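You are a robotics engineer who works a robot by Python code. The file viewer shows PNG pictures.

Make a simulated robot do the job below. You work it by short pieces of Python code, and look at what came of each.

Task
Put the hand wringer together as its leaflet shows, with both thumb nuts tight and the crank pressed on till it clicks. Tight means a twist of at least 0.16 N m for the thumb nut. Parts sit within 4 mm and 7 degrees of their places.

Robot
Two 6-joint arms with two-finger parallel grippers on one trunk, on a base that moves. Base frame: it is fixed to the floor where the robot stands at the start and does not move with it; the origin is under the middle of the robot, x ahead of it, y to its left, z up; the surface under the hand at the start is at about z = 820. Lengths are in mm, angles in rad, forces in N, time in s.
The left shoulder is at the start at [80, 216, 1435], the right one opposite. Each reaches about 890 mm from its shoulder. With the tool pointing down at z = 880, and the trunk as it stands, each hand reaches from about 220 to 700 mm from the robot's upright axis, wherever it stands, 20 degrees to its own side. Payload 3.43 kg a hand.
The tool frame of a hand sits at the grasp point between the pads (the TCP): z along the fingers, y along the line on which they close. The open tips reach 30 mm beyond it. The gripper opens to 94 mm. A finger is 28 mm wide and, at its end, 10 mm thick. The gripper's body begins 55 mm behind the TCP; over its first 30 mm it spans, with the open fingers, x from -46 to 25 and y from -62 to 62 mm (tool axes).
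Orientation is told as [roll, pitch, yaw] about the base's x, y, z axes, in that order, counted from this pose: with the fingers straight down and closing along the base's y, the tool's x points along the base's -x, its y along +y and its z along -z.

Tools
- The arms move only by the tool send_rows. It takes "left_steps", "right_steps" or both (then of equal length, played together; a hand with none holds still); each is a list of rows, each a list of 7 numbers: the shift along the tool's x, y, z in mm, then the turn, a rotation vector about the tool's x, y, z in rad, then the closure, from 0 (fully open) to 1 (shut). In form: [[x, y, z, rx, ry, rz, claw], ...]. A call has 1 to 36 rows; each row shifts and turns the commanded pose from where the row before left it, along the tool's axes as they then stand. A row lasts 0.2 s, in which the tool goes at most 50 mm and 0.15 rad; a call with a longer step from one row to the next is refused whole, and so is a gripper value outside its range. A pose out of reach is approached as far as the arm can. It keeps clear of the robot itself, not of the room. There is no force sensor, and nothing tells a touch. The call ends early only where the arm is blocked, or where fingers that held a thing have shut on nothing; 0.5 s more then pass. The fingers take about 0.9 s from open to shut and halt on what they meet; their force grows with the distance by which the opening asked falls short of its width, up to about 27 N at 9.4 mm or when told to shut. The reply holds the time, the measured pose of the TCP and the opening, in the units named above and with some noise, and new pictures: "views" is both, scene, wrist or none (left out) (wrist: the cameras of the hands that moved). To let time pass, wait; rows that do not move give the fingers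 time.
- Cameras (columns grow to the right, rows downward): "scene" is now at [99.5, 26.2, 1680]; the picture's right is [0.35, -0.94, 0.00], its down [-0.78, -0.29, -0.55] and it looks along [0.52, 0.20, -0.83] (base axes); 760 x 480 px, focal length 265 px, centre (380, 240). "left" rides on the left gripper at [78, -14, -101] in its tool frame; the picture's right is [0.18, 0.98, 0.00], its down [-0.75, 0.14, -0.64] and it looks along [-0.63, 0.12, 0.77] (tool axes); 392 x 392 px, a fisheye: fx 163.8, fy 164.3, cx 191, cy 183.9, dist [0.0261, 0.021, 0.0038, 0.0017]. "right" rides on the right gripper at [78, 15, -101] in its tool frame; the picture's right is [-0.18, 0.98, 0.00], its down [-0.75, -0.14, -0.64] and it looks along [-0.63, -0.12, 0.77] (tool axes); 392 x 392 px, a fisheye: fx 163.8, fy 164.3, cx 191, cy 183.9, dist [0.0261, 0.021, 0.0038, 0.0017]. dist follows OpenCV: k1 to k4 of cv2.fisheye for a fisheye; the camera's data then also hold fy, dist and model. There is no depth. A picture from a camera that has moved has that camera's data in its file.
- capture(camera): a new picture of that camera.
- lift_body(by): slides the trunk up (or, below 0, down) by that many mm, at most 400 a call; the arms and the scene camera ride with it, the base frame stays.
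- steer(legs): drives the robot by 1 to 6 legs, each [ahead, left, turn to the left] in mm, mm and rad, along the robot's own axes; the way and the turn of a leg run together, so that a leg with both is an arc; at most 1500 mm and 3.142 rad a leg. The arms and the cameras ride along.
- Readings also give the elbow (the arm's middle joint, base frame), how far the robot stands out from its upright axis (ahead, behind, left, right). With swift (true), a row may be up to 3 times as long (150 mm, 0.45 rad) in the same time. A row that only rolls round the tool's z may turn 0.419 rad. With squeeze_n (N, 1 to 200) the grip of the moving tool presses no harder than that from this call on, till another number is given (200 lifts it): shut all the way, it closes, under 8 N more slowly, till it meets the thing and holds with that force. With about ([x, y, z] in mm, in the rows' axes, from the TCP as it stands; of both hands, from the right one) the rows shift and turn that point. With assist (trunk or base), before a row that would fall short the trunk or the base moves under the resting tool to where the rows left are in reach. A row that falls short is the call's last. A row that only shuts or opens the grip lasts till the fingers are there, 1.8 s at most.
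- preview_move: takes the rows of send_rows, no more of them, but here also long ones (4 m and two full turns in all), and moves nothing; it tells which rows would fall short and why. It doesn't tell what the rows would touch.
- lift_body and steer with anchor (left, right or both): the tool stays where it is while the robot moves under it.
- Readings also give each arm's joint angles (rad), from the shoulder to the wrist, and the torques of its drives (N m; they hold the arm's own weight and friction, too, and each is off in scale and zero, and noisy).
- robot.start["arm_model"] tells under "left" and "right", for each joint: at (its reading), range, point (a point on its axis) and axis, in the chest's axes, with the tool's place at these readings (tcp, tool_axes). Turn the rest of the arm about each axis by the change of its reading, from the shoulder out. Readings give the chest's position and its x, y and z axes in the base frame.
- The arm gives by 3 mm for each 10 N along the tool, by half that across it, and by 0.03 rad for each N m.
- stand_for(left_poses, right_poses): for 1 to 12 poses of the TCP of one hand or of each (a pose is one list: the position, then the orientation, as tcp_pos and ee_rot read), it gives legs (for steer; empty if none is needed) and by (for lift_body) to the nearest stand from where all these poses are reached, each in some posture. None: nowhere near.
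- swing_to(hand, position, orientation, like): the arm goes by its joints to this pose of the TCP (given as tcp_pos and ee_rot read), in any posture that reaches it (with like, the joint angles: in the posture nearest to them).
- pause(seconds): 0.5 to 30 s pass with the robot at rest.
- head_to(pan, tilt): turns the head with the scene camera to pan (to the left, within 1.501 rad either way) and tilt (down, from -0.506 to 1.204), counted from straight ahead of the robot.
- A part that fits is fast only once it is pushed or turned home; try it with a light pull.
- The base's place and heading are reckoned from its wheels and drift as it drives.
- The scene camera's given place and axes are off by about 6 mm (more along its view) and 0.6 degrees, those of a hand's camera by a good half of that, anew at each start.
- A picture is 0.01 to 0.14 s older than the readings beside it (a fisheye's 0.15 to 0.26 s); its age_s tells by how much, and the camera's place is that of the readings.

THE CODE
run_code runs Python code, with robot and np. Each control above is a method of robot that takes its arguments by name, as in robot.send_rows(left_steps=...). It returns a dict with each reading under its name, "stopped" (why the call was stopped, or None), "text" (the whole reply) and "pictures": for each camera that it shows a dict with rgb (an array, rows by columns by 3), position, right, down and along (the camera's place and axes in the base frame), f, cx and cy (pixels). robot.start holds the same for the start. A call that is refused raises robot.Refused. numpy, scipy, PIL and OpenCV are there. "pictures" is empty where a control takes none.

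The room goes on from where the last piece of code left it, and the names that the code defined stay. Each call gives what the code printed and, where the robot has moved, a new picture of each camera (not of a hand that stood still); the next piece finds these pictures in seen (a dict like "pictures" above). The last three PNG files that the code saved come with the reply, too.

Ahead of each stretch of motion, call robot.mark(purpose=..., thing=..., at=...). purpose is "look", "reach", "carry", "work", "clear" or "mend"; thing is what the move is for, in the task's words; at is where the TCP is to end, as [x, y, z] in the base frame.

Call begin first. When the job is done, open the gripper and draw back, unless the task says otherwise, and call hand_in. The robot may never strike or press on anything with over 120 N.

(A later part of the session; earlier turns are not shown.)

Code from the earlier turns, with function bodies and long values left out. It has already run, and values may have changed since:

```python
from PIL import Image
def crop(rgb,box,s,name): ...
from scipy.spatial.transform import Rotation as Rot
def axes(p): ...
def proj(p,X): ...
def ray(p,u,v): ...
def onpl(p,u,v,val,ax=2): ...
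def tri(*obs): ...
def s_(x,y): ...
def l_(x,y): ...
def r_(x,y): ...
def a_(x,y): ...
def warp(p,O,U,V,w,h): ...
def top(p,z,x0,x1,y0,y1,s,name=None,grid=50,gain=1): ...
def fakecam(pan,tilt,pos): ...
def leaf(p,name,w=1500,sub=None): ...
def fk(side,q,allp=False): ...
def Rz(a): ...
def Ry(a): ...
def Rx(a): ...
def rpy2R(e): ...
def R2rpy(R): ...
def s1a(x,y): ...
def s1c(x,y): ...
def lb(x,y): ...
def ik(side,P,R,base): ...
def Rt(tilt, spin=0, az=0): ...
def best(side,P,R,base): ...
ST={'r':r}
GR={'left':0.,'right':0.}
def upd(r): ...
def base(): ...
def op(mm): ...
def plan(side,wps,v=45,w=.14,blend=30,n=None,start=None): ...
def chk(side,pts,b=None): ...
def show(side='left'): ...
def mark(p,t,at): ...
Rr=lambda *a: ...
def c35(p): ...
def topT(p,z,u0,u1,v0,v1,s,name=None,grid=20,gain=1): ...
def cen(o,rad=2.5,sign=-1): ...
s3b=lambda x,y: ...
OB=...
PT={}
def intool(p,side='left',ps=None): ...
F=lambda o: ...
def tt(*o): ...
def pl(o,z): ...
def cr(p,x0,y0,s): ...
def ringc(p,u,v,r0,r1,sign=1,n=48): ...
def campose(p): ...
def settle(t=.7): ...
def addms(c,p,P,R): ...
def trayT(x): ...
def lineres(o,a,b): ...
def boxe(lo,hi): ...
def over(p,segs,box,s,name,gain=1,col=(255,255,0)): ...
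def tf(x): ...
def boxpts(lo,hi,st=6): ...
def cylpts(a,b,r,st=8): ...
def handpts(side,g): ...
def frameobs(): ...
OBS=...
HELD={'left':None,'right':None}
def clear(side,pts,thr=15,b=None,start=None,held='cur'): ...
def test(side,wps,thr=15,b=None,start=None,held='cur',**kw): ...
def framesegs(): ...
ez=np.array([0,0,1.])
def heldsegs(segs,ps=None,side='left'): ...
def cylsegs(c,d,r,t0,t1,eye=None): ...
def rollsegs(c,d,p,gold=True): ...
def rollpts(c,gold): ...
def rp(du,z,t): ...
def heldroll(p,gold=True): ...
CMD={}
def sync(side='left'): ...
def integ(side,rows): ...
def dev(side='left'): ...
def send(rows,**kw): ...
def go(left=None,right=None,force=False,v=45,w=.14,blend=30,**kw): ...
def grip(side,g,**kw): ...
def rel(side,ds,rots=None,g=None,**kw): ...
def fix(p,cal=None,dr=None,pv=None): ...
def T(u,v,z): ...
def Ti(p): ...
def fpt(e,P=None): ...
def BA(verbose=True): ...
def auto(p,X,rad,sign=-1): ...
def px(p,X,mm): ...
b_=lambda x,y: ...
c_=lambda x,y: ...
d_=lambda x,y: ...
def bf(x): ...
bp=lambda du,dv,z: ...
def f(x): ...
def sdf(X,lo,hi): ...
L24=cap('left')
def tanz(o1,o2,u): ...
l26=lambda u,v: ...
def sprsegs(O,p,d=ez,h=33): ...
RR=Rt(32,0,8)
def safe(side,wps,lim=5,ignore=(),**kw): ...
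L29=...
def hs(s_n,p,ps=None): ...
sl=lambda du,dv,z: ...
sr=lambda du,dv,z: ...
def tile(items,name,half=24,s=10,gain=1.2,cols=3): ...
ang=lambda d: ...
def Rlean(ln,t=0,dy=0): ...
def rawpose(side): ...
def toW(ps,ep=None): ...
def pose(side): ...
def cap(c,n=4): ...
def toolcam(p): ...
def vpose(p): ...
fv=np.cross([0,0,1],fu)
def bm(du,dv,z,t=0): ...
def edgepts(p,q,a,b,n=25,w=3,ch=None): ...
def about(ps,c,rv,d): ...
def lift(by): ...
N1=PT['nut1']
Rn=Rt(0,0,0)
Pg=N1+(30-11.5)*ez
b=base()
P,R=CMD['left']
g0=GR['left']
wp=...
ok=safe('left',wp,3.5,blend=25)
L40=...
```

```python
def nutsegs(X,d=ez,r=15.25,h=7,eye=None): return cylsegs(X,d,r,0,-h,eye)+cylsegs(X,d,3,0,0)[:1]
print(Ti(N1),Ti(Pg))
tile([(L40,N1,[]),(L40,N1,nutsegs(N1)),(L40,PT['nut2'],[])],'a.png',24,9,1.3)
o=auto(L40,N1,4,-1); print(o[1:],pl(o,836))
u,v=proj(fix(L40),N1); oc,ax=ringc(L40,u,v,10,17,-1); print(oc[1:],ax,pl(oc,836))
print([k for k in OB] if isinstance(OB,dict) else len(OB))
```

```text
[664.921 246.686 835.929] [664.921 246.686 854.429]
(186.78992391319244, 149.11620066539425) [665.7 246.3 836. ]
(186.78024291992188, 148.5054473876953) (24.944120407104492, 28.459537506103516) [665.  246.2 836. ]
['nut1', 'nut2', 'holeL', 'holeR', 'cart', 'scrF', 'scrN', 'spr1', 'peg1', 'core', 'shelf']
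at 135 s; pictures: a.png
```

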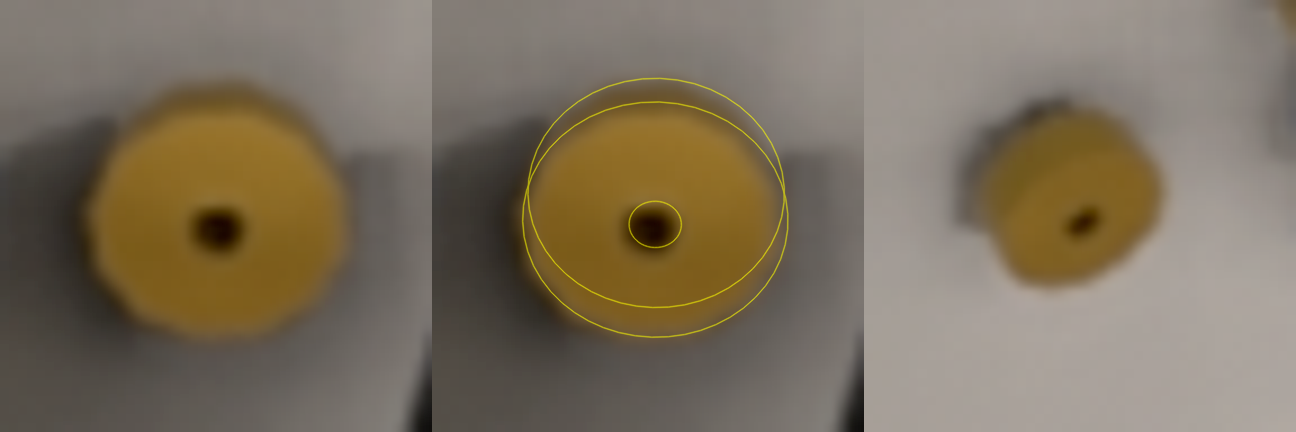

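```python
q=toolcam(L40); zt=L40['pose'][0][2]-836
print(onpl(q,o[1],o[2],zt), onpl(q,oc[1],oc[2],zt), Ti(vpose(L40)[0]), Ti(L40['pose'][0]))
Pg=T(665.4,246.9,854.6)
go([(Pg,Rn,op(42))],v=20); settle(.5); L41=cap('left')
o=auto(L41,N1,4.5,-1); print(o[1:],pl(o,836)); print(tt(o,auto(L40,N1,4,-1)))
q=toolcam(L41); zt=L41['pose'][0][2]-836; print(onpl(q,o[1],o[2],zt))
tile([(L41,N1,[]),(L41,N1,nutsegs(N1))],'a.png',48,6,1.3,2)
```

```text
[-1.266  0.355 48.38 ] [-0.565  0.219 48.38 ] [664.514 246.008 884.38 ] [664.514 246.008 884.38 ]
dev [-0.9 -1.3  0.9] [-0.002 -0.     0.001] rows 3 left T [664.5 245.6 855.5] z [ 0.    -0.002 -1.   ] y [-0.001  1.    -0.002] open 42.9 q [0.143, 0.738, 0.0, 0.642, 0.002, -1.382, -0.141] tq [0.6, 20.74, -0.52, 7.58, 0.11, -0.12, 0.11] chest [18.3, -50.7, 1399.8] t 135.9 stopped None
(186.35470183197216, 164.2861525446729) [664.7 245.8 836. ]
(array([670.3, 246.8, 827.2]), [0.2, 0.2])
[-0.725  0.318 18.705]
at 136 s; pictures: scene, left, a.png
```

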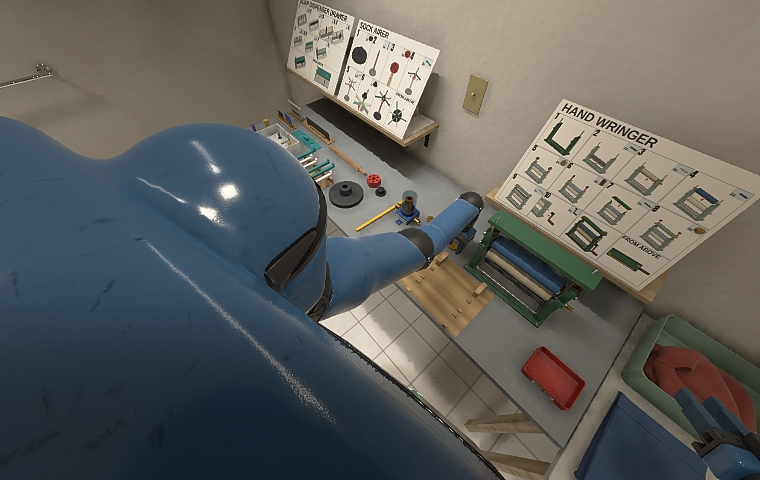

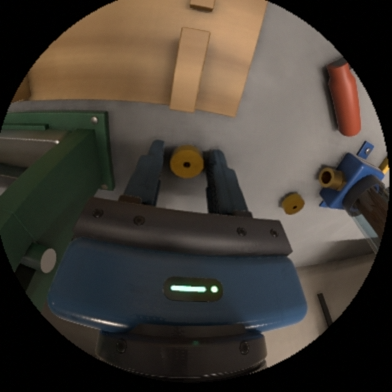

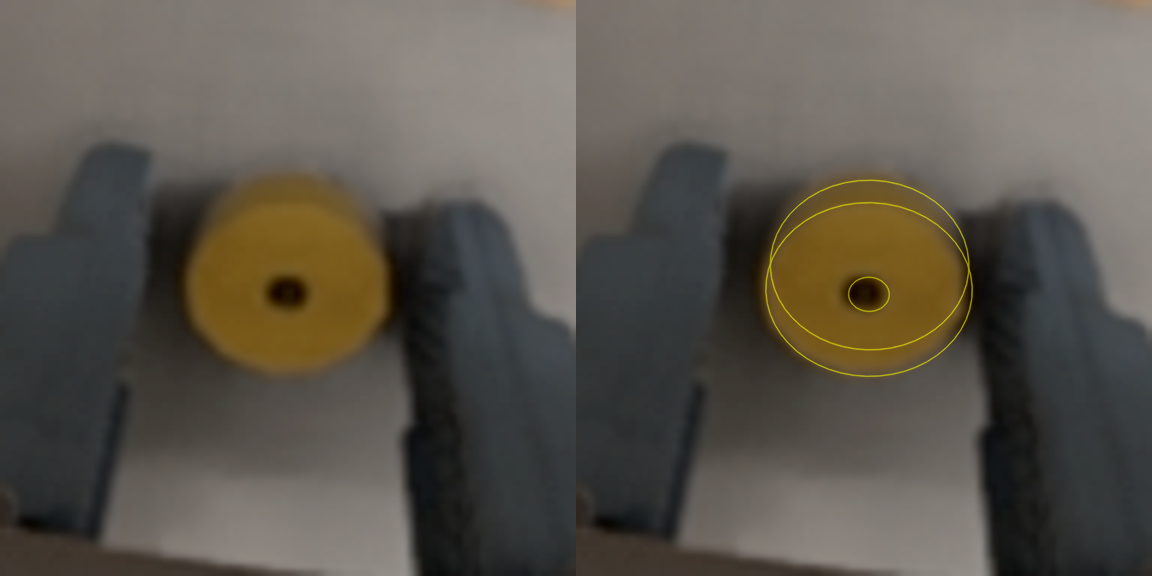

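```python
grip('left',1.0,squeeze_n=12)
L42=cap('left'); o=auto(L42,N1,4.5,-1); q=toolcam(L42); zt=L42['pose'][0][2]-836; NT=onpl(q,o[1],o[2],zt); print(NT)
tile([(L42,N1,[]),(L42,N1,nutsegs(N1))],'a.png',48,6,1.3,2)
OBS.pop('nut1',None)
HELD['left']=cylpts([0,0,19],[0,0,34],15,5)
SL=fpt('-su,hm,zs'); SR=fpt('su,-hm,zs'); print(Ti(SL),Ti(SR))
b=list(base()); print(b)
for tz in (1470,1490,1500,1508):
    b[3]=tz
    print(tz,[ (z,round(ik('left',T(655.5,150,z),Rt(0,160,0),b)[0][1],3),round(ik('left',T(655.5,150,z),Rt(0,0,0),b)[0][1],3)) for z in (1090,1110,1125,1140,1150,1160)])
print(robot.start['arm_model']['left'])
```

```text
dev [-0.5 -1.3  1.3] [-0.002  0.002  0.001] rows 1 left T [664.9 245.6 855.9] z [-0.002 -0.002 -1.   ] y [-0.001  1.    -0.002] open 28.6 q [0.143, 0.745, 0.0, 0.63, 0.002, -1.379, -0.141] tq [0.31, 20.59, -0.94, 7.01, 0.18, 0.25, 0.04] chest [18.5, -49.4, 1400.9] t 138.3 stopped None
[-0.944 -0.388 19.688]
[ 655.526  149.89  1090.637] [ 695.721  -99.079 1090.637]
[18.5, -49.4, np.float64(0.1088130401714394), 1400.9]
1470 [(1090, np.float64(0.051), np.float64(0.051)), (1110, np.float64(0.0), np.float64(0.0)), (1125, np.float64(-0.036), np.float64(-0.036)), (1140, np.float64(-0.072), np.float64(-0.072)), (1150, np.float64(-0.095), np.float64(-0.095)), (1160, np.float64(-0.118), np.float64(-0.118))]
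1490 [(1090, np.float64(0.103), np.float64(0.103)), (1110, np.float64(0.051), np.float64(0.051)), (1125, np.float64(0.013), np.float64(0.013)), (1140, np.float64(-0.024), np.float64(-0.024)), (1150, np.float64(-0.048), np.float64(-0.048)), (1160, np.float64(-0.072), np.float64(-0.072))]
1500 [(1090, np.float64(0.129), np.float64(0.129)), (1110, np.float64(0.076), np.float64(0.076)), (1125, np.float64(0.038), np.float64(0.038)), (1140, np.float64(0.0), np.float64(0.0)), (1150, np.float64(-0.024), np.float64(-0.024)), (1160, np.float64(-0.048), np.float64(-0.048))]
1508 [(1090, np.float64(0.151), np.float64(0.151)), (1110, np.float64(0.097), np.float64(0.097)), (1125, np.float64(0.058), np.float64(0.058)), (1140, np.float64(0.02), np.float64(0.02)), (1150, np.float64(-0.005), np.float64(-0.005)), (1160, np.float64(-0.029), np.float64(-0.029))]
{'at': [0.35727, 0.34976, 0.0, 1.64777, 0.0, -1.99753, -0.35727], 'range': [[-1.8675, 1.8675], [-1.15192, 2.16421], [0.0, 0.0], [0.03491, 2.56563], [-2.86234, 2.86234], [-2.00713, 2.00713], [-3.00197, 3.00197]], 'point': [[79.6, 215.5, 102.1], [79.7, 215.5, 0.2], [114.6, 228.6, -101.9], [228.7, 271.2, -327.5], [329.7, 308.9, -319.1], [513.8, 377.6, -229.7], [513.9, 377.6, -299.7]], 'axis': [[-0.0002, -0.0001, 1.0], [0.3497, -0.9369, 0.0], [0.0, 0.0, 0.0], [0.3497, -0.9369, 0.0], [-0.8527, -0.3183, -0.4142], [0.3497, -0.9369, 0.0], [-0.0003, -0.0001, 1.0]], 'slides': [False, False, False, False, False, False, False], 'tcp': [513.9, 377.6, -434.7], 'tool_axes': [[-1.0, 0.0, -0.0003], [0.0, 1.0, 0.0001], [0.0003, 0.0001, -1.0]]}
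at 138 s; pictures: scene, left, a.png
```

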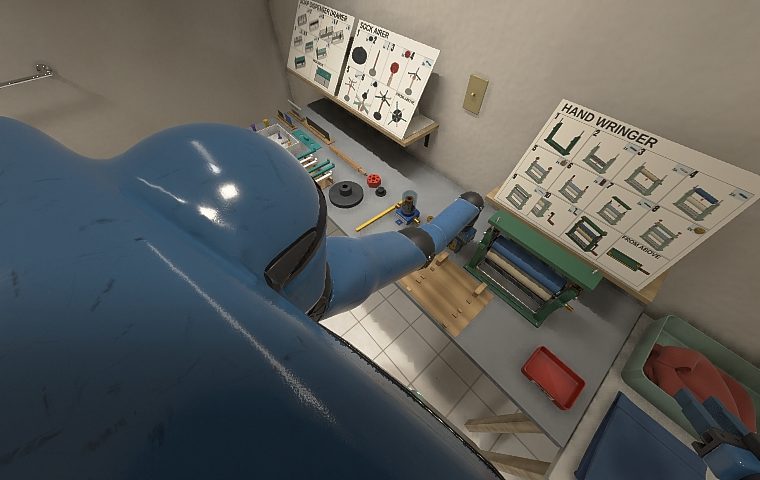

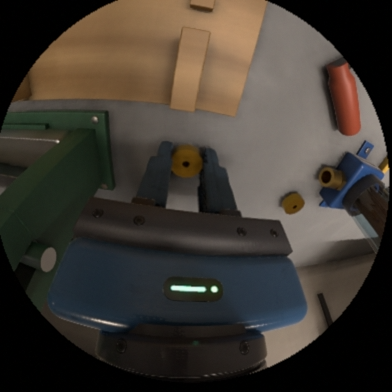

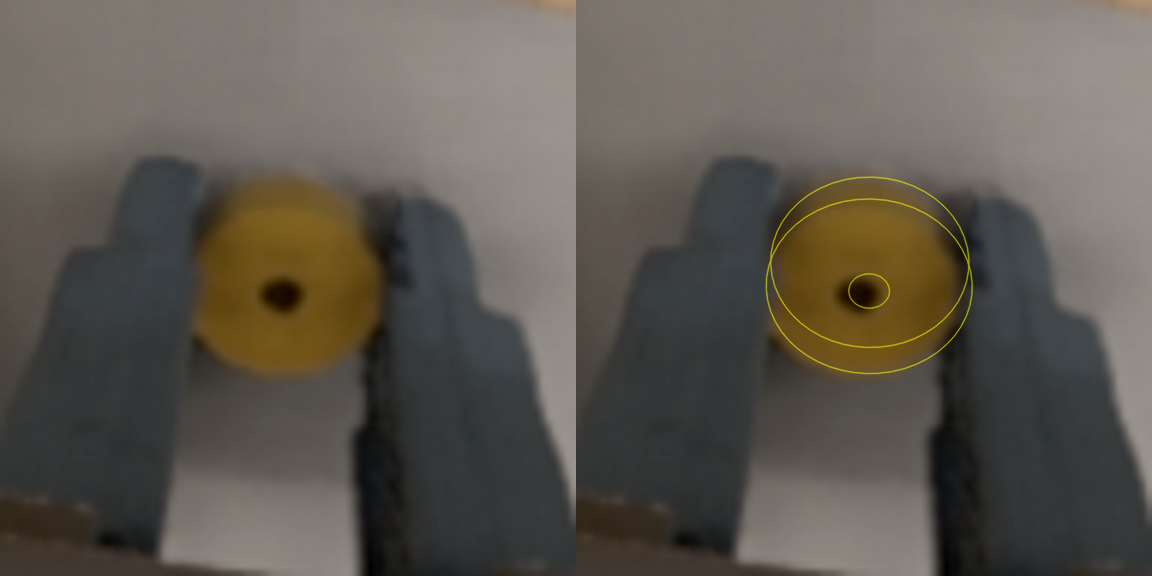

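```python
by=107
b=list(base()); b[3]+=by; st=(CMD['left'][0]+by*ez,CMD['left'][1])
wp=[(T(655,246,1050),Rt(0,45,0)),(T(645,222,1140),Rt(2,115,0)),(T(645,156,1146),Rt(2,162,0))]
pts=test('left',wp,25,b,st)
if chk('left',pts,b)[0]>0.005:
    mark('carry','thumb nut',SL+34*ez)
    lift(by); go(wp); settle(.6); L43=cap('left'); R43=cap('right'); S43=cap('scene')
    def studsegs(S,p): return cylsegs(S,ez,3,0,-15.5,fix(p)['position'])
    P,R=L43['pose']; 
    tile([(L43,SL,[]),(L43,SL,studsegs(SL,L43)+nutsegs(P+R@NT,-R[:,2])),(L43,SR,studsegs(SR,L43))],'a.png',32,7,1.3,3)
```

```text
reach (-0.002, 21, 22) clear {('body', 'blockL'): (18.9, 1), ('body', 'beam'): (8.0, 2), ('body', 'prongNL'): (24.7, 1), ('body', 'pegL'): (23.3, 3), ('body', 'studL'): (24.6, 3), ('fingers', 'studL'): (24.0, 19), ('load', 'studL'): (20.5, 20)}
at 138 s; pictures: none, as the robot has not moved
```

```python
wp=[(T(655,258,1050),Rt(0,35,0)),(T(648,226,1138),Rt(3,115,0)),(T(645,156,1145),Rt(3.5,162,0))]
pts=test('left',wp,25,b,st)
def studsegs(S,p): return cylsegs(S,ez,3,0,-15.5,fix(p)['position'])
if chk('left',pts,b)[0]>0.005:
    mark('carry','thumb nut',SL+34*ez)
    lift(by); go(wp); settle(.6); L43=cap('left'); R43=cap('right'); S43=cap('scene')
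    P,R=L43['pose']; 
    tile([(L43,SL,[]),(L43,SL,studsegs(SL,L43)+nutsegs(P+R@NT,-R[:,2])),(L43,SR,studsegs(SR,L43))],'a.png',32,7,1.3,3)
```

```text
reach (0.015, 21, 22) clear {('body', 'blockL'): (20.1, 0), ('body', 'beam'): (12.8, 1), ('fingers', 'studL'): (22.7, 19), ('load', 'studL'): (19.5, 20)}
lift None [19.0, -49.3, 1506.8] [-838.0, 2.0] (array([ 0.283, -0.816, -0.4  ]), array([-0.002, -0.   ,  0.001]))
dev [ 0.3 -1.6  0.4] [ 0.001  0.004 -0.   ] rows 22 left T [ 645.3  154.4 1145.4] z [ 0.057  0.001 -0.998] y [-0.309 -0.951 -0.019] open 28.6 q [-0.017, 0.623, 0.0, 1.438, -0.002, -2.004, 2.843] tq [0.15, 19.93, -0.52, 7.87, 0.04, 0.05, 0.12] chest [18.6, -49.6, 1506.8] t 144.8 stopped None
at 145 s; pictures: scene, right, left, a.png
```

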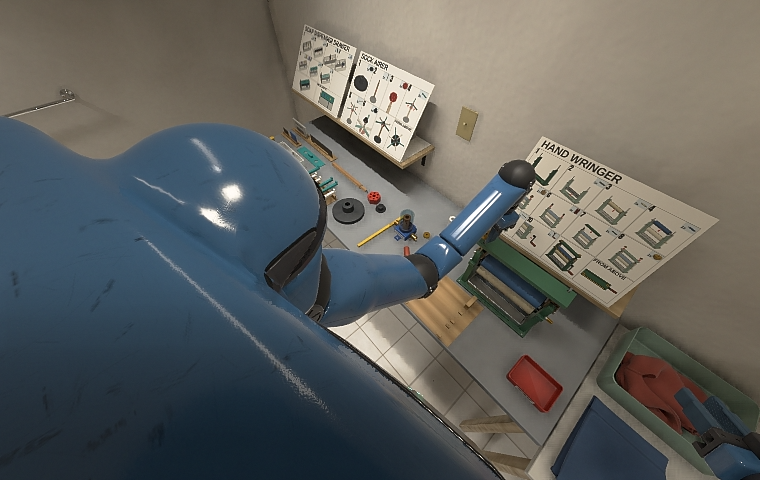

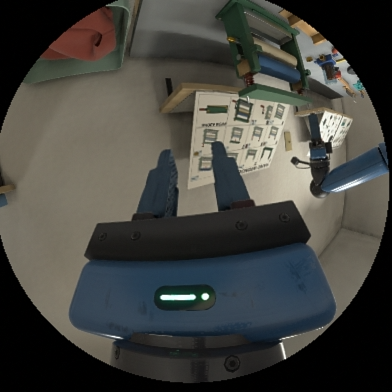

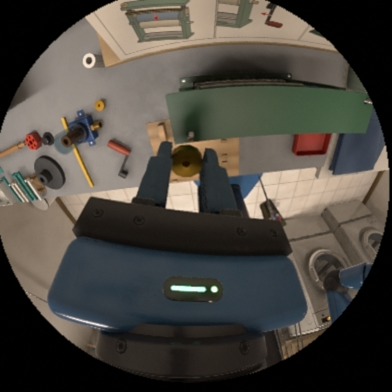

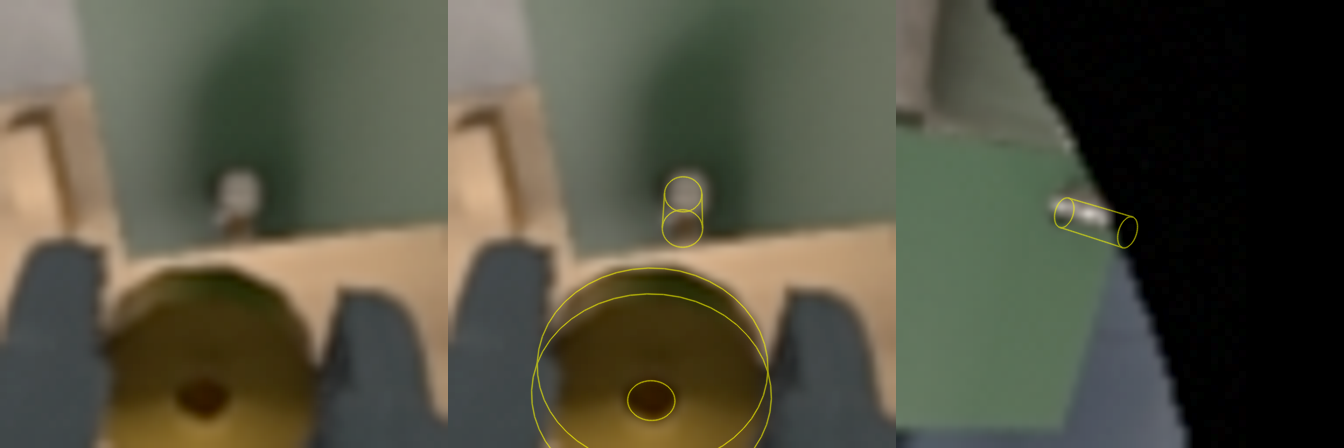

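```python
S2=SL+T(.9,-.5,0)
tile([(L43,SL,[]),(L43,SL,studsegs(SL,L43)),(L43,SL,studsegs(S2,L43)),(R43,SR,studsegs(SR,R43)),(R43,SL,studsegs(SL,R43)),(S43,SR,studsegs(SR,S43))],'a.png',12,18,1.3,3)
P,R=L43['pose']; o=auto(L43,P+R@NT,5,-1); print(onpl(toolcam(L43),o[1],o[2],19.5))
```

```text
[-0.064 -0.547 19.5  ]
at 145 s; pictures: a.png
```

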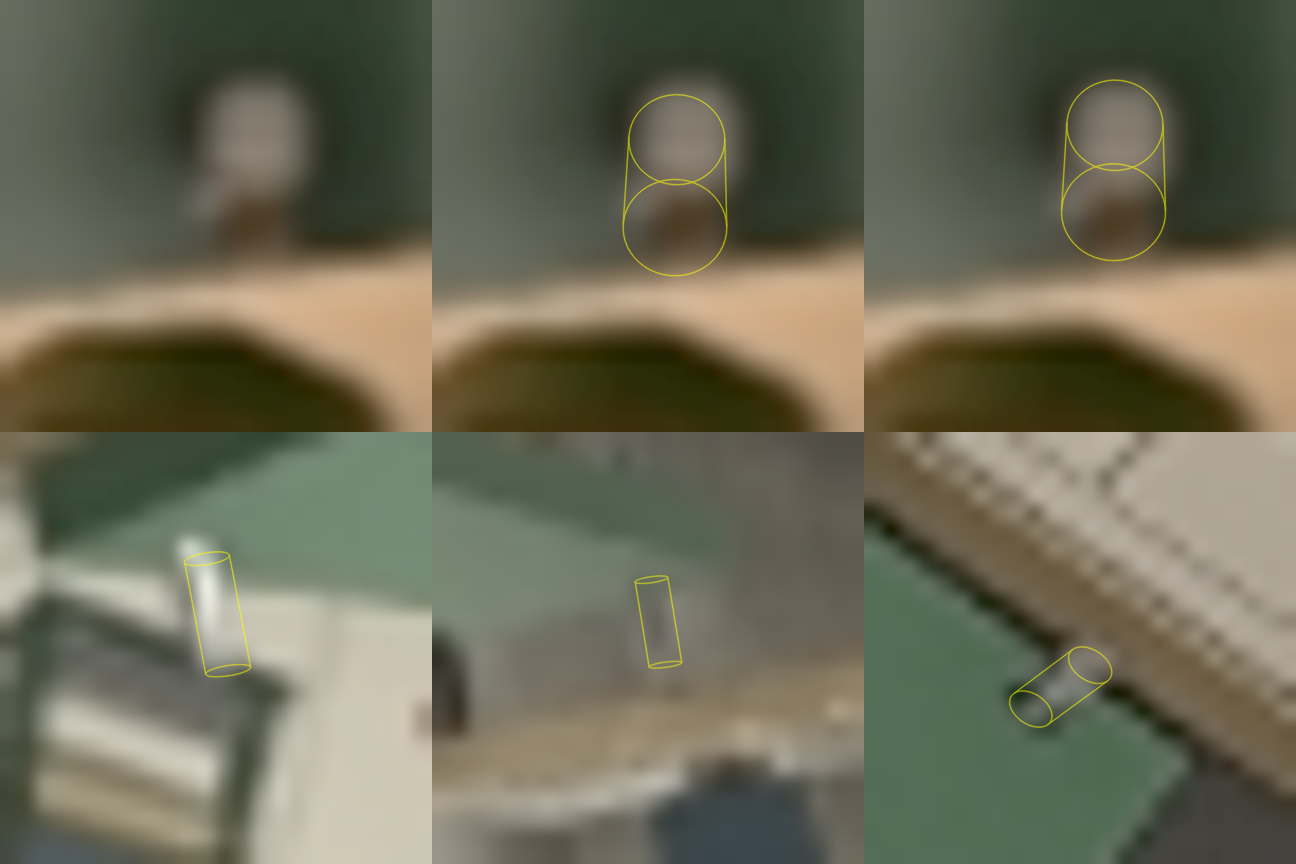

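```python
S2=SL+T(.8,-.6,0); dv=L43['pose'][0]-L43['cmd'][0]; print(Ti(dv), Ti(Rot.from_matrix(L43['pose'][1]@L43['cmd'][1].T).as_rotvec()))
R1=Rt(0,168,0); C=S2-R1@np.array([-.5,-.4,0])-dv; C[2]=0
go([(C+1131*ez,R1),(C+1122*ez,R1)],v=10,blend=2)
def avg(side='left',n=6):
    Ps=[];Ws=[];Q=[];O=[]
    for i in range(n):
        r=upd(robot.capture(camera=side)); d=dev(side); Ps.append(d[0]);Ws.append(d[1]);Q.append(r[side+'_joint torques']);O.append(r[side+'_opening'])
    print('cmd',Ti(CMD[side][0]).round(1),'dev',np.mean(Ps,0).round(2),np.mean(Ws,0).round(4),'tq',np.mean(Q,0).round(3),'open',np.mean(O).round(1),'q6',r[side+'_joint angles'][6],'t',r['clock'])
    return np.mean(Ps,0),np.mean(Ws,0),np.mean(Q,0)
avg(); L44=cap('left'); R44=cap('right'); P,R=L44['pose']
tile([(L44,P+R@NT,[]),(L44,P+R@NT,nutsegs(P+R@NT,-R[:,2])),(R44,SL,studsegs(SL,R44))],'a.png',24,9,1.3,3)
```

```text
[ 0.695 -1.826 -0.09 ] [ 0.001  0.002 -0.003]
dev [ 0.2 -1.4 -0.1] [ 0.002 -0.002 -0.004] rows 4 left T [ 656.2  149.2 1121.9] z [ 0.002  0.002 -1.   ] y [-0.211 -0.977 -0.002] open 28.6 q [-0.026, 0.667, 0.0, 1.283, -0.002, -1.946, 2.955] tq [0.46, 20.5, -0.56, 7.92, 0.12, 0.06, 0.08] chest [18.5, -49.4, 1506.8] t 146.5 stopped None
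Traceback (most recent call last):
  File "code91", line 7, in avg
    r=upd(robot.capture(camera=side)); d=dev(side); Ps.append(d[0]);Ws.append(d[1]);Q.append(r[side+'_joint torques']);O.append(r[side+'_opening'])
                                         ~~~^^^^^^
  File "code44", line 9, in dev
    P,R=pose(side); return Ti(P-CMD[side][0]),Ti(Rot.from_matrix(R@CMD[side][1].T).as_rotvec())
        ~~~~^^^^^^
  File "code74", line 7, in pose
    def pose(side): return toW(rawpose(side))
                               ~~~~~~~^^^^^^
  File "code74", line 4, in rawpose
    r=ST['r']; return np.array(r[side+'_tcp_pos'],float),rpy2R(r[side+'_ee_rot'])
                               ~^^^^^^^^^^^^^^^^^
KeyError: 'left_tcp_pos'
at 147 s; pictures: scene, left
```

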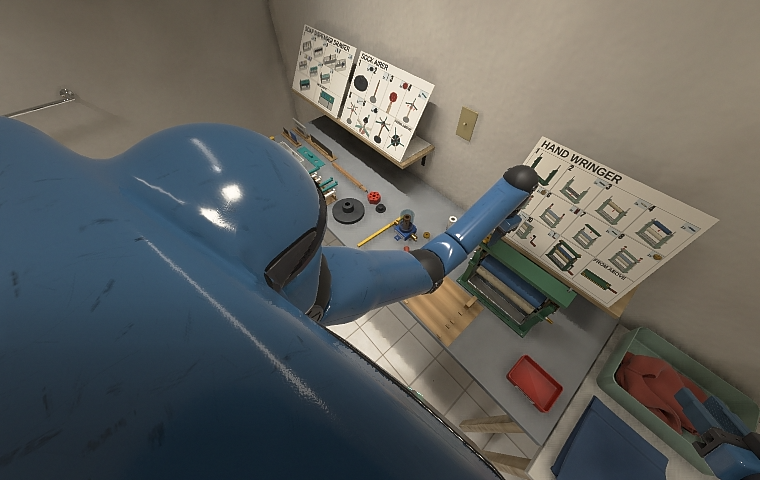

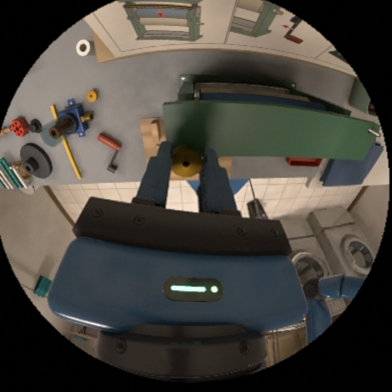

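```python
def avg(side='left',n=3):
    Ps=[];Ws=[];Q=[];O=[]
    for i in range(n):
        r=settle(.5); d=dev(side); Ps.append(d[0]);Ws.append(d[1]);Q.append(r[side+'_joint torques']);O.append(r[side+'_opening'])
    print('cmd',Ti(CMD[side][0]).round(1),'dev',np.mean(Ps,0).round(2),np.mean(Ws,0).round(4),'tq',np.mean(Q,0).round(3),'open',np.mean(O).round(1),'q6',r[side+'_joint angles'][6],'t',r['clock'])
    return np.mean(Ps,0),np.mean(Ws,0),np.mean(Q,0)
avg(); L44=cap('left'); R44=cap('right'); S44=cap('scene'); P,R=L44['pose']
tile([(L44,P+R@NT,[]),(L44,P+R@NT,nutsegs(P+R@NT,-R[:,2])),(R44,SL,studsegs(SL,R44))],'a.png',24,9,1.5,3)
```

```text
cmd [ 656.   150.6 1122. ] dev [ 0.3  -1.43 -0.13] [ 0.001 -0.003 -0.004] tq [ 0.577 21.133 -0.833  7.97   0.127 -0.063  0.077] open 28.6 q6 2.955 t 148.0
at 148 s; pictures: scene, a.png
```

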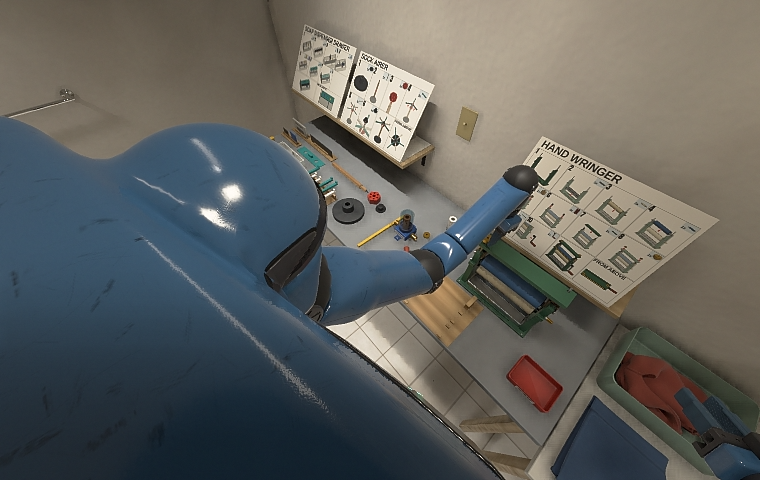

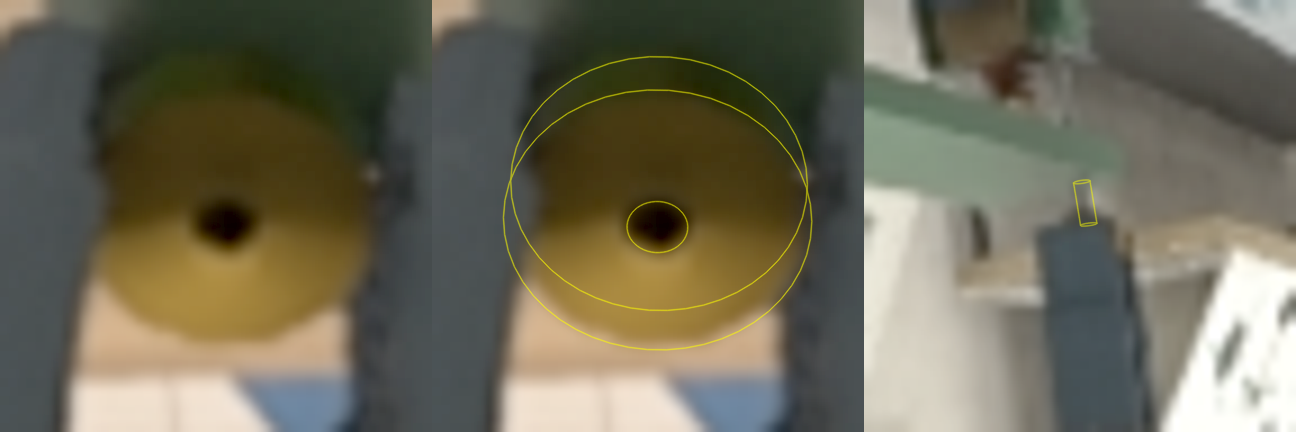

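```python
mark('work','thumb nut',SL+22*ez)
for i in range(3):
    rel('left',[-2*ez,-2*ez]); d,w_,tq=avg(n=2)
    if d[2]>1.0: break
L45=cap('left'); R45=cap('right'); P,R=L45['pose']
tile([(L45,P+R@NT,[]),(L45,P+R@NT,nutsegs(P+R@NT,-R[:,2])),(R45,SL,studsegs(SL,R45))],'a.png',24,9,1.5,3)
```

```text
dev [-0.5 -0.8 -0.2] [ 0.001 -0.004 -0.004] rows 2 left T [ 655.5  149.8 1117.8] z [ 0.004  0.001 -1.   ] y [-0.211 -0.977 -0.002] open 28.6 q [-0.026, 0.66, 0.0, 1.281, -0.002, -1.937, 2.955] tq [0.3, 21.16, -0.61, 7.99, 0.1, -0.11, 0.15] chest [18.7, -49.5, 1506.8] t 148.7 stopped None
cmd [ 656.   150.6 1118. ] dev [-0.54 -0.8  -0.15] [ 0.001 -0.004 -0.004] tq [ 0.63  21.05  -0.555  8.185  0.095 -0.11   0.135] open 28.6 q6 2.955 t 149.7
dev [ 0.  -1.4  0.7] [ 0.003 -0.005 -0.002] rows 2 left T [ 656.   149.3 1114.7] z [ 0.005  0.003 -1.   ] y [-0.21  -0.978 -0.004] open 28.6 q [-0.026, 0.658, 0.0, 1.276, -0.003, -1.929, 2.955] tq [0.35, 17.38, -0.41, 6.61, 0.32, -0.65, 0.12] chest [18.7, -49.5, 1506.9] t 150.4 stopped None
cmd [ 656.   150.6 1114. ] dev [ 0.   -1.36  0.7 ] [ 0.003 -0.005 -0.002] tq [ 0.165 18.005 -0.905  6.855  0.23  -0.52   0.065] open 28.6 q6 2.955 t 151.4
dev [-0.1 -1.4  4.6] [-0.    -0.006 -0.002] rows 2 left T [ 655.9  149.3 1114.6] z [ 0.006 -0.    -1.   ] y [-0.21  -0.978 -0.001] open 28.6 q [-0.026, 0.658, 0.0, 1.274, -0.002, -1.925, 2.955] tq [-0.05, 14.88, -0.73, 4.35, 0.26, -0.35, 0.1] chest [18.5, -50.2, 1505.8] t 152.0 stopped None
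cmd [ 656.   150.6 1110. ] dev [-0.1  -1.35  4.6 ] [-0.001 -0.008 -0.004] tq [ 0.07  14.55  -0.78   5.175  0.315 -0.52   0.07 ] open 28.6 q6 2.955 t 153.0
at 153 s; pictures: scene, left, a.png
```

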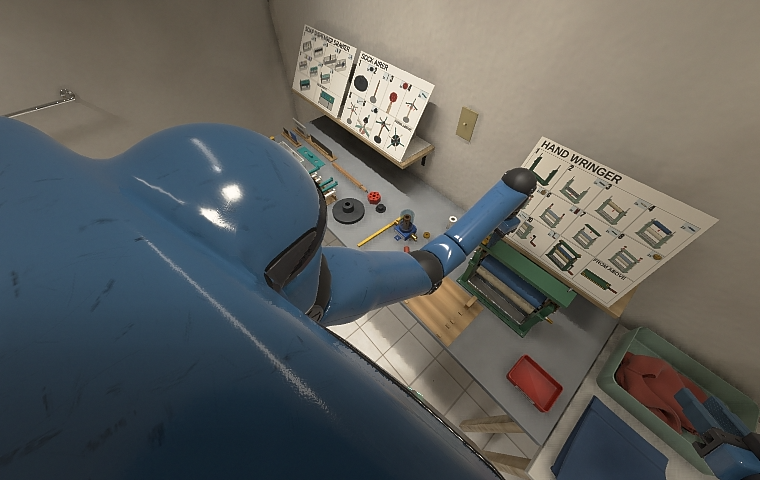

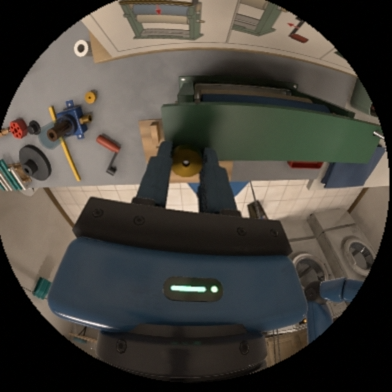

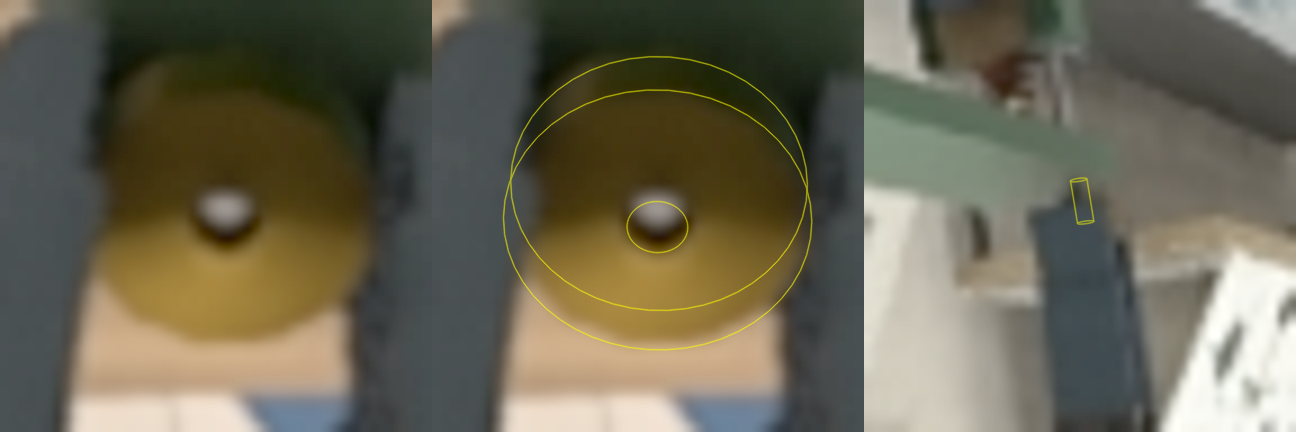

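```python
def roll(side,ang,g=None,dz=0,**kw):
    g=GR[side] if g is None else g; rows=[]
    if dz: a=np.sign(ang)*.14; rows.append([0,0,float(dz),0,0,float(a),g]); ang-=a
    n=int(np.ceil(abs(ang)/.41)); rows+=[[0,0,0,0,0,float(ang/n),g]]*n
    return send({side:rows},**kw)
P,R=CMD['left']
test('left',[(P+3*ez,Rt(0,s,0)) for s in (90,0,-90,-168)],25)
roll('left',2.94,dz=-1.5); avg(n=1)
L46=cap('left'); R46=cap('right'); P,R=L46['pose']
tile([(L46,P+R@NT,[]),(L46,P+R@NT,nutsegs(P+R@NT,-R[:,2])),(R46,SL,studsegs(SL,R46))],'a.png',24,9,1.5,3)
```

```text
reach (0.085, 0, 43) clear {('fingers', 'studL'): (9.3, 26), ('fingers', 'beam'): (7.5, 9), ('load', 'studL'): (9.7, 0), ('load', 'pegL'): (21.0, 10), ('load', 'beam'): (3.5, 9)}
dev [-0.4 -1.1  3.7] [-0.002 -0.001  0.006] rows 8 left T [ 655.7  149.5 1115.2] z [ 0.001 -0.002 -1.   ] y [ 0.002  1.    -0.002] open 28.6 q [-0.024, 0.66, 0.0, 1.267, 0.002, -1.929, 0.023] tq [-0.22, 19.01, -0.45, 6.22, 0.16, 0.39, -0.01] chest [17.1, -49.5, 1506.8] t 155.1 stopped None
cmd [ 656.   150.6 1111.5] dev [-0.37 -1.12  3.7 ] [-0.002 -0.001  0.004] tq [ 0.13 18.95 -0.82  6.28  0.41  0.31  0.05] open 28.6 q6 0.021 t 155.6
at 156 s; pictures: scene, left, a.png
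```

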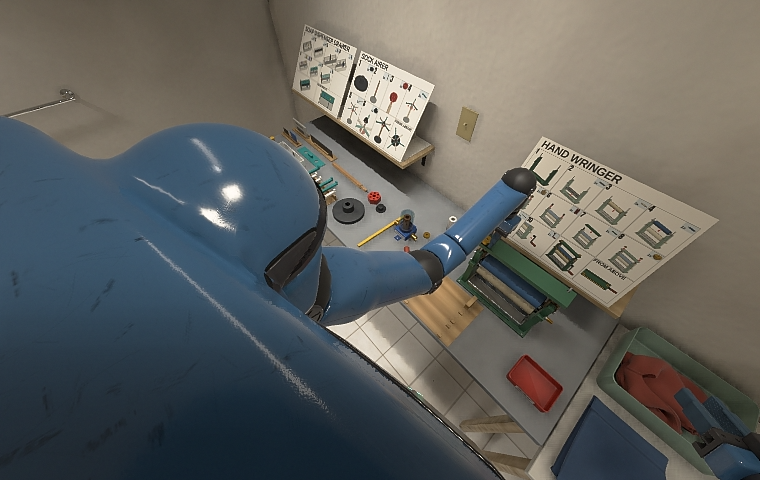

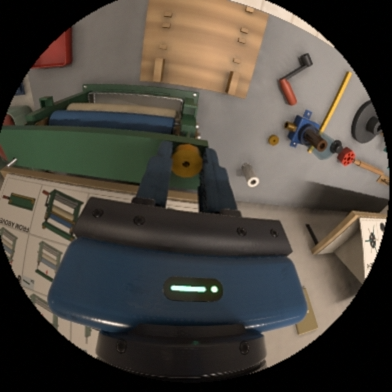

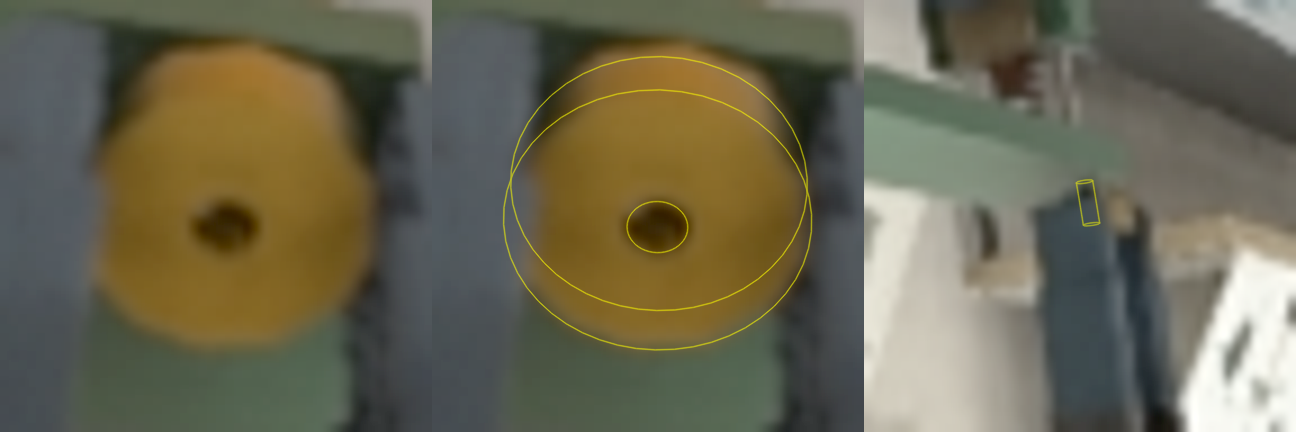

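```python
def look(S=None):
    global LL,RR
    LL=cap('left'); RR=cap('right'); P,R=LL['pose']; S=SL if S is None else S; HIST.append((LL,RR))
    tile([(LL,P+R@NT,[]),(LL,P+R@NT,nutsegs(P+R@NT,-R[:,2])),(RR,S,studsegs(S,RR))],'a.png',24,9,1.5,3)
HIST=[]
roll('left',2.96); avg(n=1); look()
```

```text
dev [ 0.5 -0.7  3.7] [ 0.001 -0.002  0.007] rows 8 left T [ 656.5  149.9 1115.2] z [ 0.002  0.001 -1.   ] y [ 0.18  -0.984 -0.001] open 28.6 q [-0.026, 0.661, 0.0, 1.265, -0.002, -1.925, -2.936] tq [-0.03, 17.19, -0.75, 6.61, 0.36, -0.15, 0.06] chest [18.6, -48.7, 1505.7] t 157.5 stopped None
cmd [ 656.   150.6 1111.5] dev [ 0.48 -0.71  3.7 ] [ 0.001 -0.002  0.007] tq [-0.21 17.25 -0.84  6.45  0.4  -0.31  0.03] open 28.6 q6 -2.936 t 158.0
at 158 s; pictures: scene, left, a.png
```

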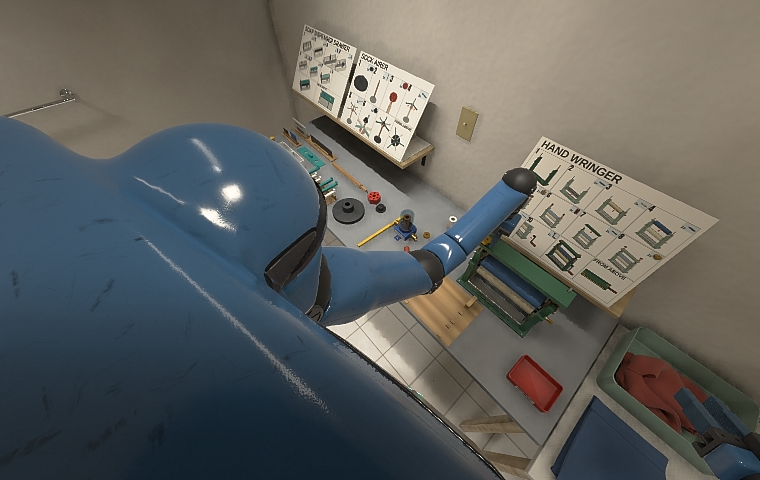

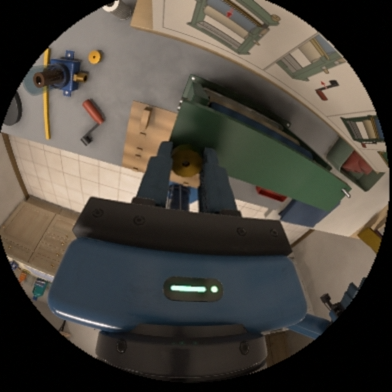

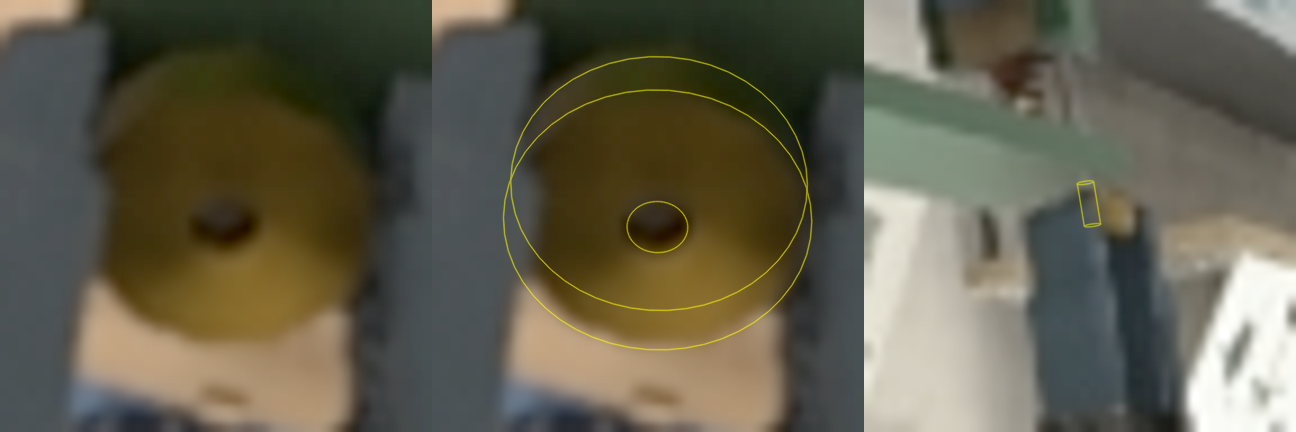

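```python
for q_ in ([-0.026, 0.667, 0.0, 1.283, -0.002, -1.946, 2.955],[-0.026, 0.66, 0.0, 1.281, -0.002, -1.937, 2.955],[-0.026, 0.658, 0.0, 1.276, -0.003, -1.929, 2.955],[-0.026, 0.658, 0.0, 1.274, -0.002, -1.925, 2.955],[-0.024, 0.66, 0.0, 1.267, 0.002, -1.929, 0.023],[-0.026, 0.661, 0.0, 1.265, -0.002, -1.925, -2.936]):
    print(fk('left',np.array(q_))[0])
print(ST['r']['text'])
S47=cap('scene'); crop(S47['rgb'],(490,130,730,320),5,'b.png')
```

```text
[ 642.468  201.266 -383.307]
[ 641.367  201.296 -387.854]
[ 641.605  201.484 -390.523]
[ 642.166  201.278 -391.14 ]
[ 641.159  201.638 -392.195]
[ 642.182  201.293 -392.254]
clock: 158.0
left_tcp_pos: [635.1, 220.0, 1115.2]
left_ee_rot: [-0.001, 0.002, -2.852]
left_opening: 28.6
left_joint angles: [-0.026, 0.661, 0.0, 1.265, -0.002, -1.925, -2.936]
left_joint torques: [-0.21, 17.25, -0.84, 6.45, 0.4, -0.31, 0.03]
left_elbow: [325.6, 192.3, 1242.4]
right_tcp_pos: [577.5, -285.2, 1204.1]
right_ee_rot: [-0.001, -1.086, 0.664]
right_opening: 33.7
right_joint angles: [0.534, 0.075, 0.0, 2.108, 0.902, -1.504, -0.813]
right_joint torques: [0.3, 11.33, -0.55, 4.93, 0.6, 0.78, 0.01]
right_elbow: [178.4, -283.9, 1148.0]
trunk travel left (down, up): [-838.0, 2.0]
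robot x, y, heading: [21.4, -48.5, 0.107]
stands out: [743.0, 373.0, 334.0, 455.0]
chest position: [18.6, -48.8, 1505.7]
chest axes: [[0.9941, 0.1085, 0.0], [-0.1085, 0.9941, 0.0], [0.0, 0.0, 1.0]]
head pan, tilt: [0.859, 0.949]
at 158 s; pictures: b.png
```

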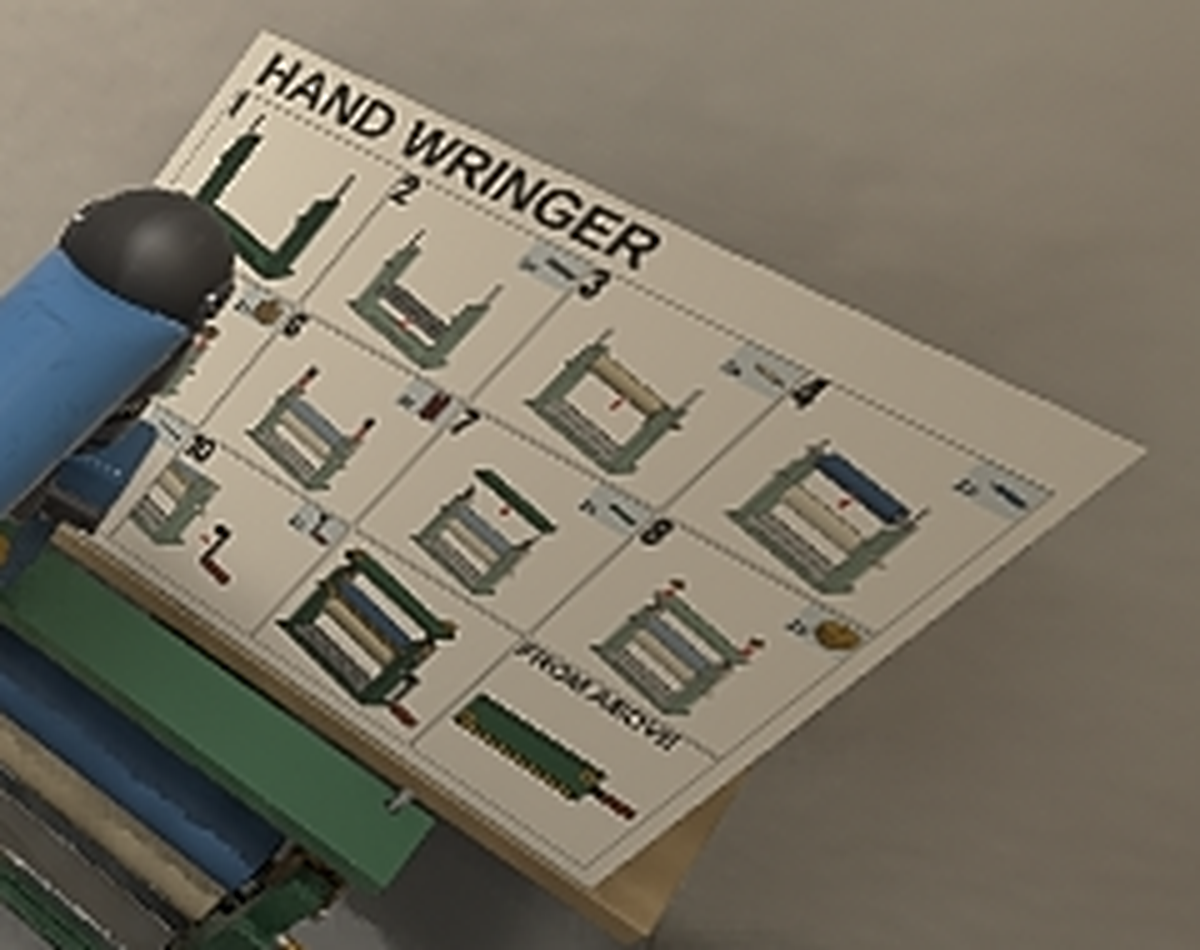

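```python
rel('left',[3.2*ez,3.2*ez]); avg(n=1); print(fk('left',np.array(ST['r']['left_joint angles']))[0])
```

```text
dev [ 0.6 -0.7 -2.7] [0.001 0.002 0.003] rows 2 left T [ 656.6  149.9 1115.2] z [-0.002  0.001 -1.   ] y [ 0.176 -0.984 -0.001] open 28.6 q [-0.026, 0.66, 0.0, 1.274, -0.002, -1.934, -2.941] tq [-0.47, 24.8, -0.6, 9.43, 0.22, -0.13, 0.06] chest [20.4, -48.4, 1505.3] t 158.6 stopped None
cmd [ 656.   150.6 1117.9] dev [ 0.58 -0.72 -2.7 ] [0.002 0.002 0.   ] tq [-0.14 25.43 -1.15 11.15  0.33  0.09  0.08] open 28.6 q6 -2.943 t 159.1
[ 641.126  201.319 -390.954]
at 159 s; pictures: scene
```

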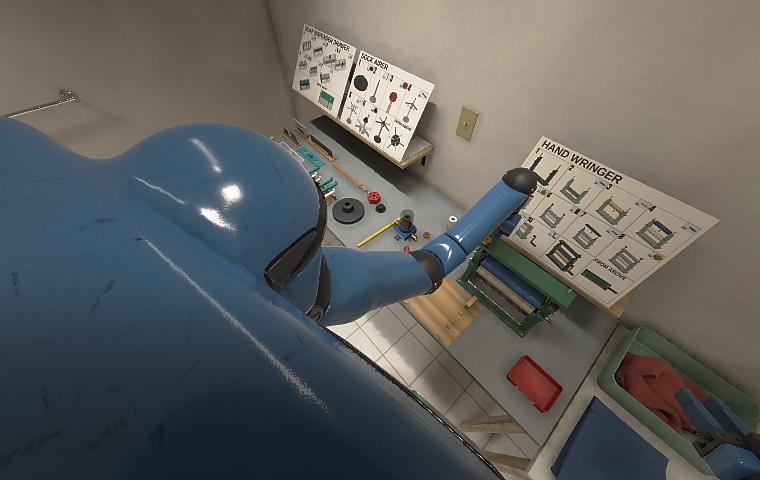

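```python
def zj(side='left'): return (fk(side,np.array(ST['r'][side+'_joint angles']))[0][2]).round(1)
def back(ang,dz=0,side='left'):
    n=int(np.ceil(ang/.415)); rows=[]
    if dz: rows.append([0,0,float(dz),0,0,0,op(42)])
    rows+=[[0,0,0,0,0,0,op(42)]]
    if dz: rows+=[[0,0,0,0,0,0,op(42)]]
    rows+=[[0,0,0,0,0,-ang/n,op(42)]]*n+[[0,0,0,0,0,0,1.0]]
    return send({side:rows})
send({'left':[[0,0,4.4,0,0,0,1.0],[0,0,0,0,0,0,op(42)]]+[[0,0,0,0,0,-5.76/14,op(42)]]*14+[[0,0,0,0,0,0,1.0]]}); print(zj()); look(); Image.open('a.png').save('b.png')
if 26<ST['r']['left_opening']<31:
    roll('left',2.88,dz=1); print(zj())
    if abs(dev()[1][2])<.014 and ST['r']['left_joint torques'][6]>-.12: roll('left',2.88); print(zj())
    avg(n=1); look()
```

```text
dev [ 0.4 -0.4 -0.3] [ 0.001  0.004 -0.004] rows 17 left T [ 656.4  150.2 1113.2] z [-0.004  0.001 -1.   ] y [-0.346 -0.938  0.   ] open 28.7 q [-0.026, 0.661, 0.0, 1.264, -0.002, -1.929, 2.813] tq [0.21, 20.56, -0.56, 7.72, 0.12, 0.02, 0.06] chest [18.1, -48.2, 1506.9] t 164.2 stopped None
-392.6
dev [-0.3  0.2 -1.1] [ 0.003  0.003 -0.003] rows 8 left T [ 655.7  150.8 1111.4] z [-0.003  0.003 -1.   ] y [0.09  0.996 0.003] open 28.2 q [-0.026, 0.661, 0.0, 1.26, -0.003, -1.927, -0.065] tq [-0.49, 20.5, -0.79, 8.28, 0.29, 0.28, -0.03] chest [18.1, -50.3, 1505.6] t 166.2 stopped None
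-393.8
dev [-0.4 -0.3 -0.2] [0.003 0.005 0.001] rows 8 left T [ 655.7  150.3 1112.3] z [-0.005  0.003 -1.   ] y [ 0.174 -0.985 -0.004] open 28.2 q [-0.026, 0.661, 0.0, 1.262, -0.002, -1.927, -2.943] tq [0.05, 20.77, -0.63, 8.43, 0.69, -0.18, 0.12] chest [19.7, -49.3, 1506.6] t 168.2 stopped None
-393.2
cmd [ 656.   150.6 1112.5] dev [-0.39 -0.31 -0.2 ] [0.002 0.004 0.001] tq [-0.28 21.22 -0.54  7.87  0.49 -0.22  0.16] open 28.2 q6 -2.941 t 168.7
at 169 s; pictures: scene, b.png, a.png
```

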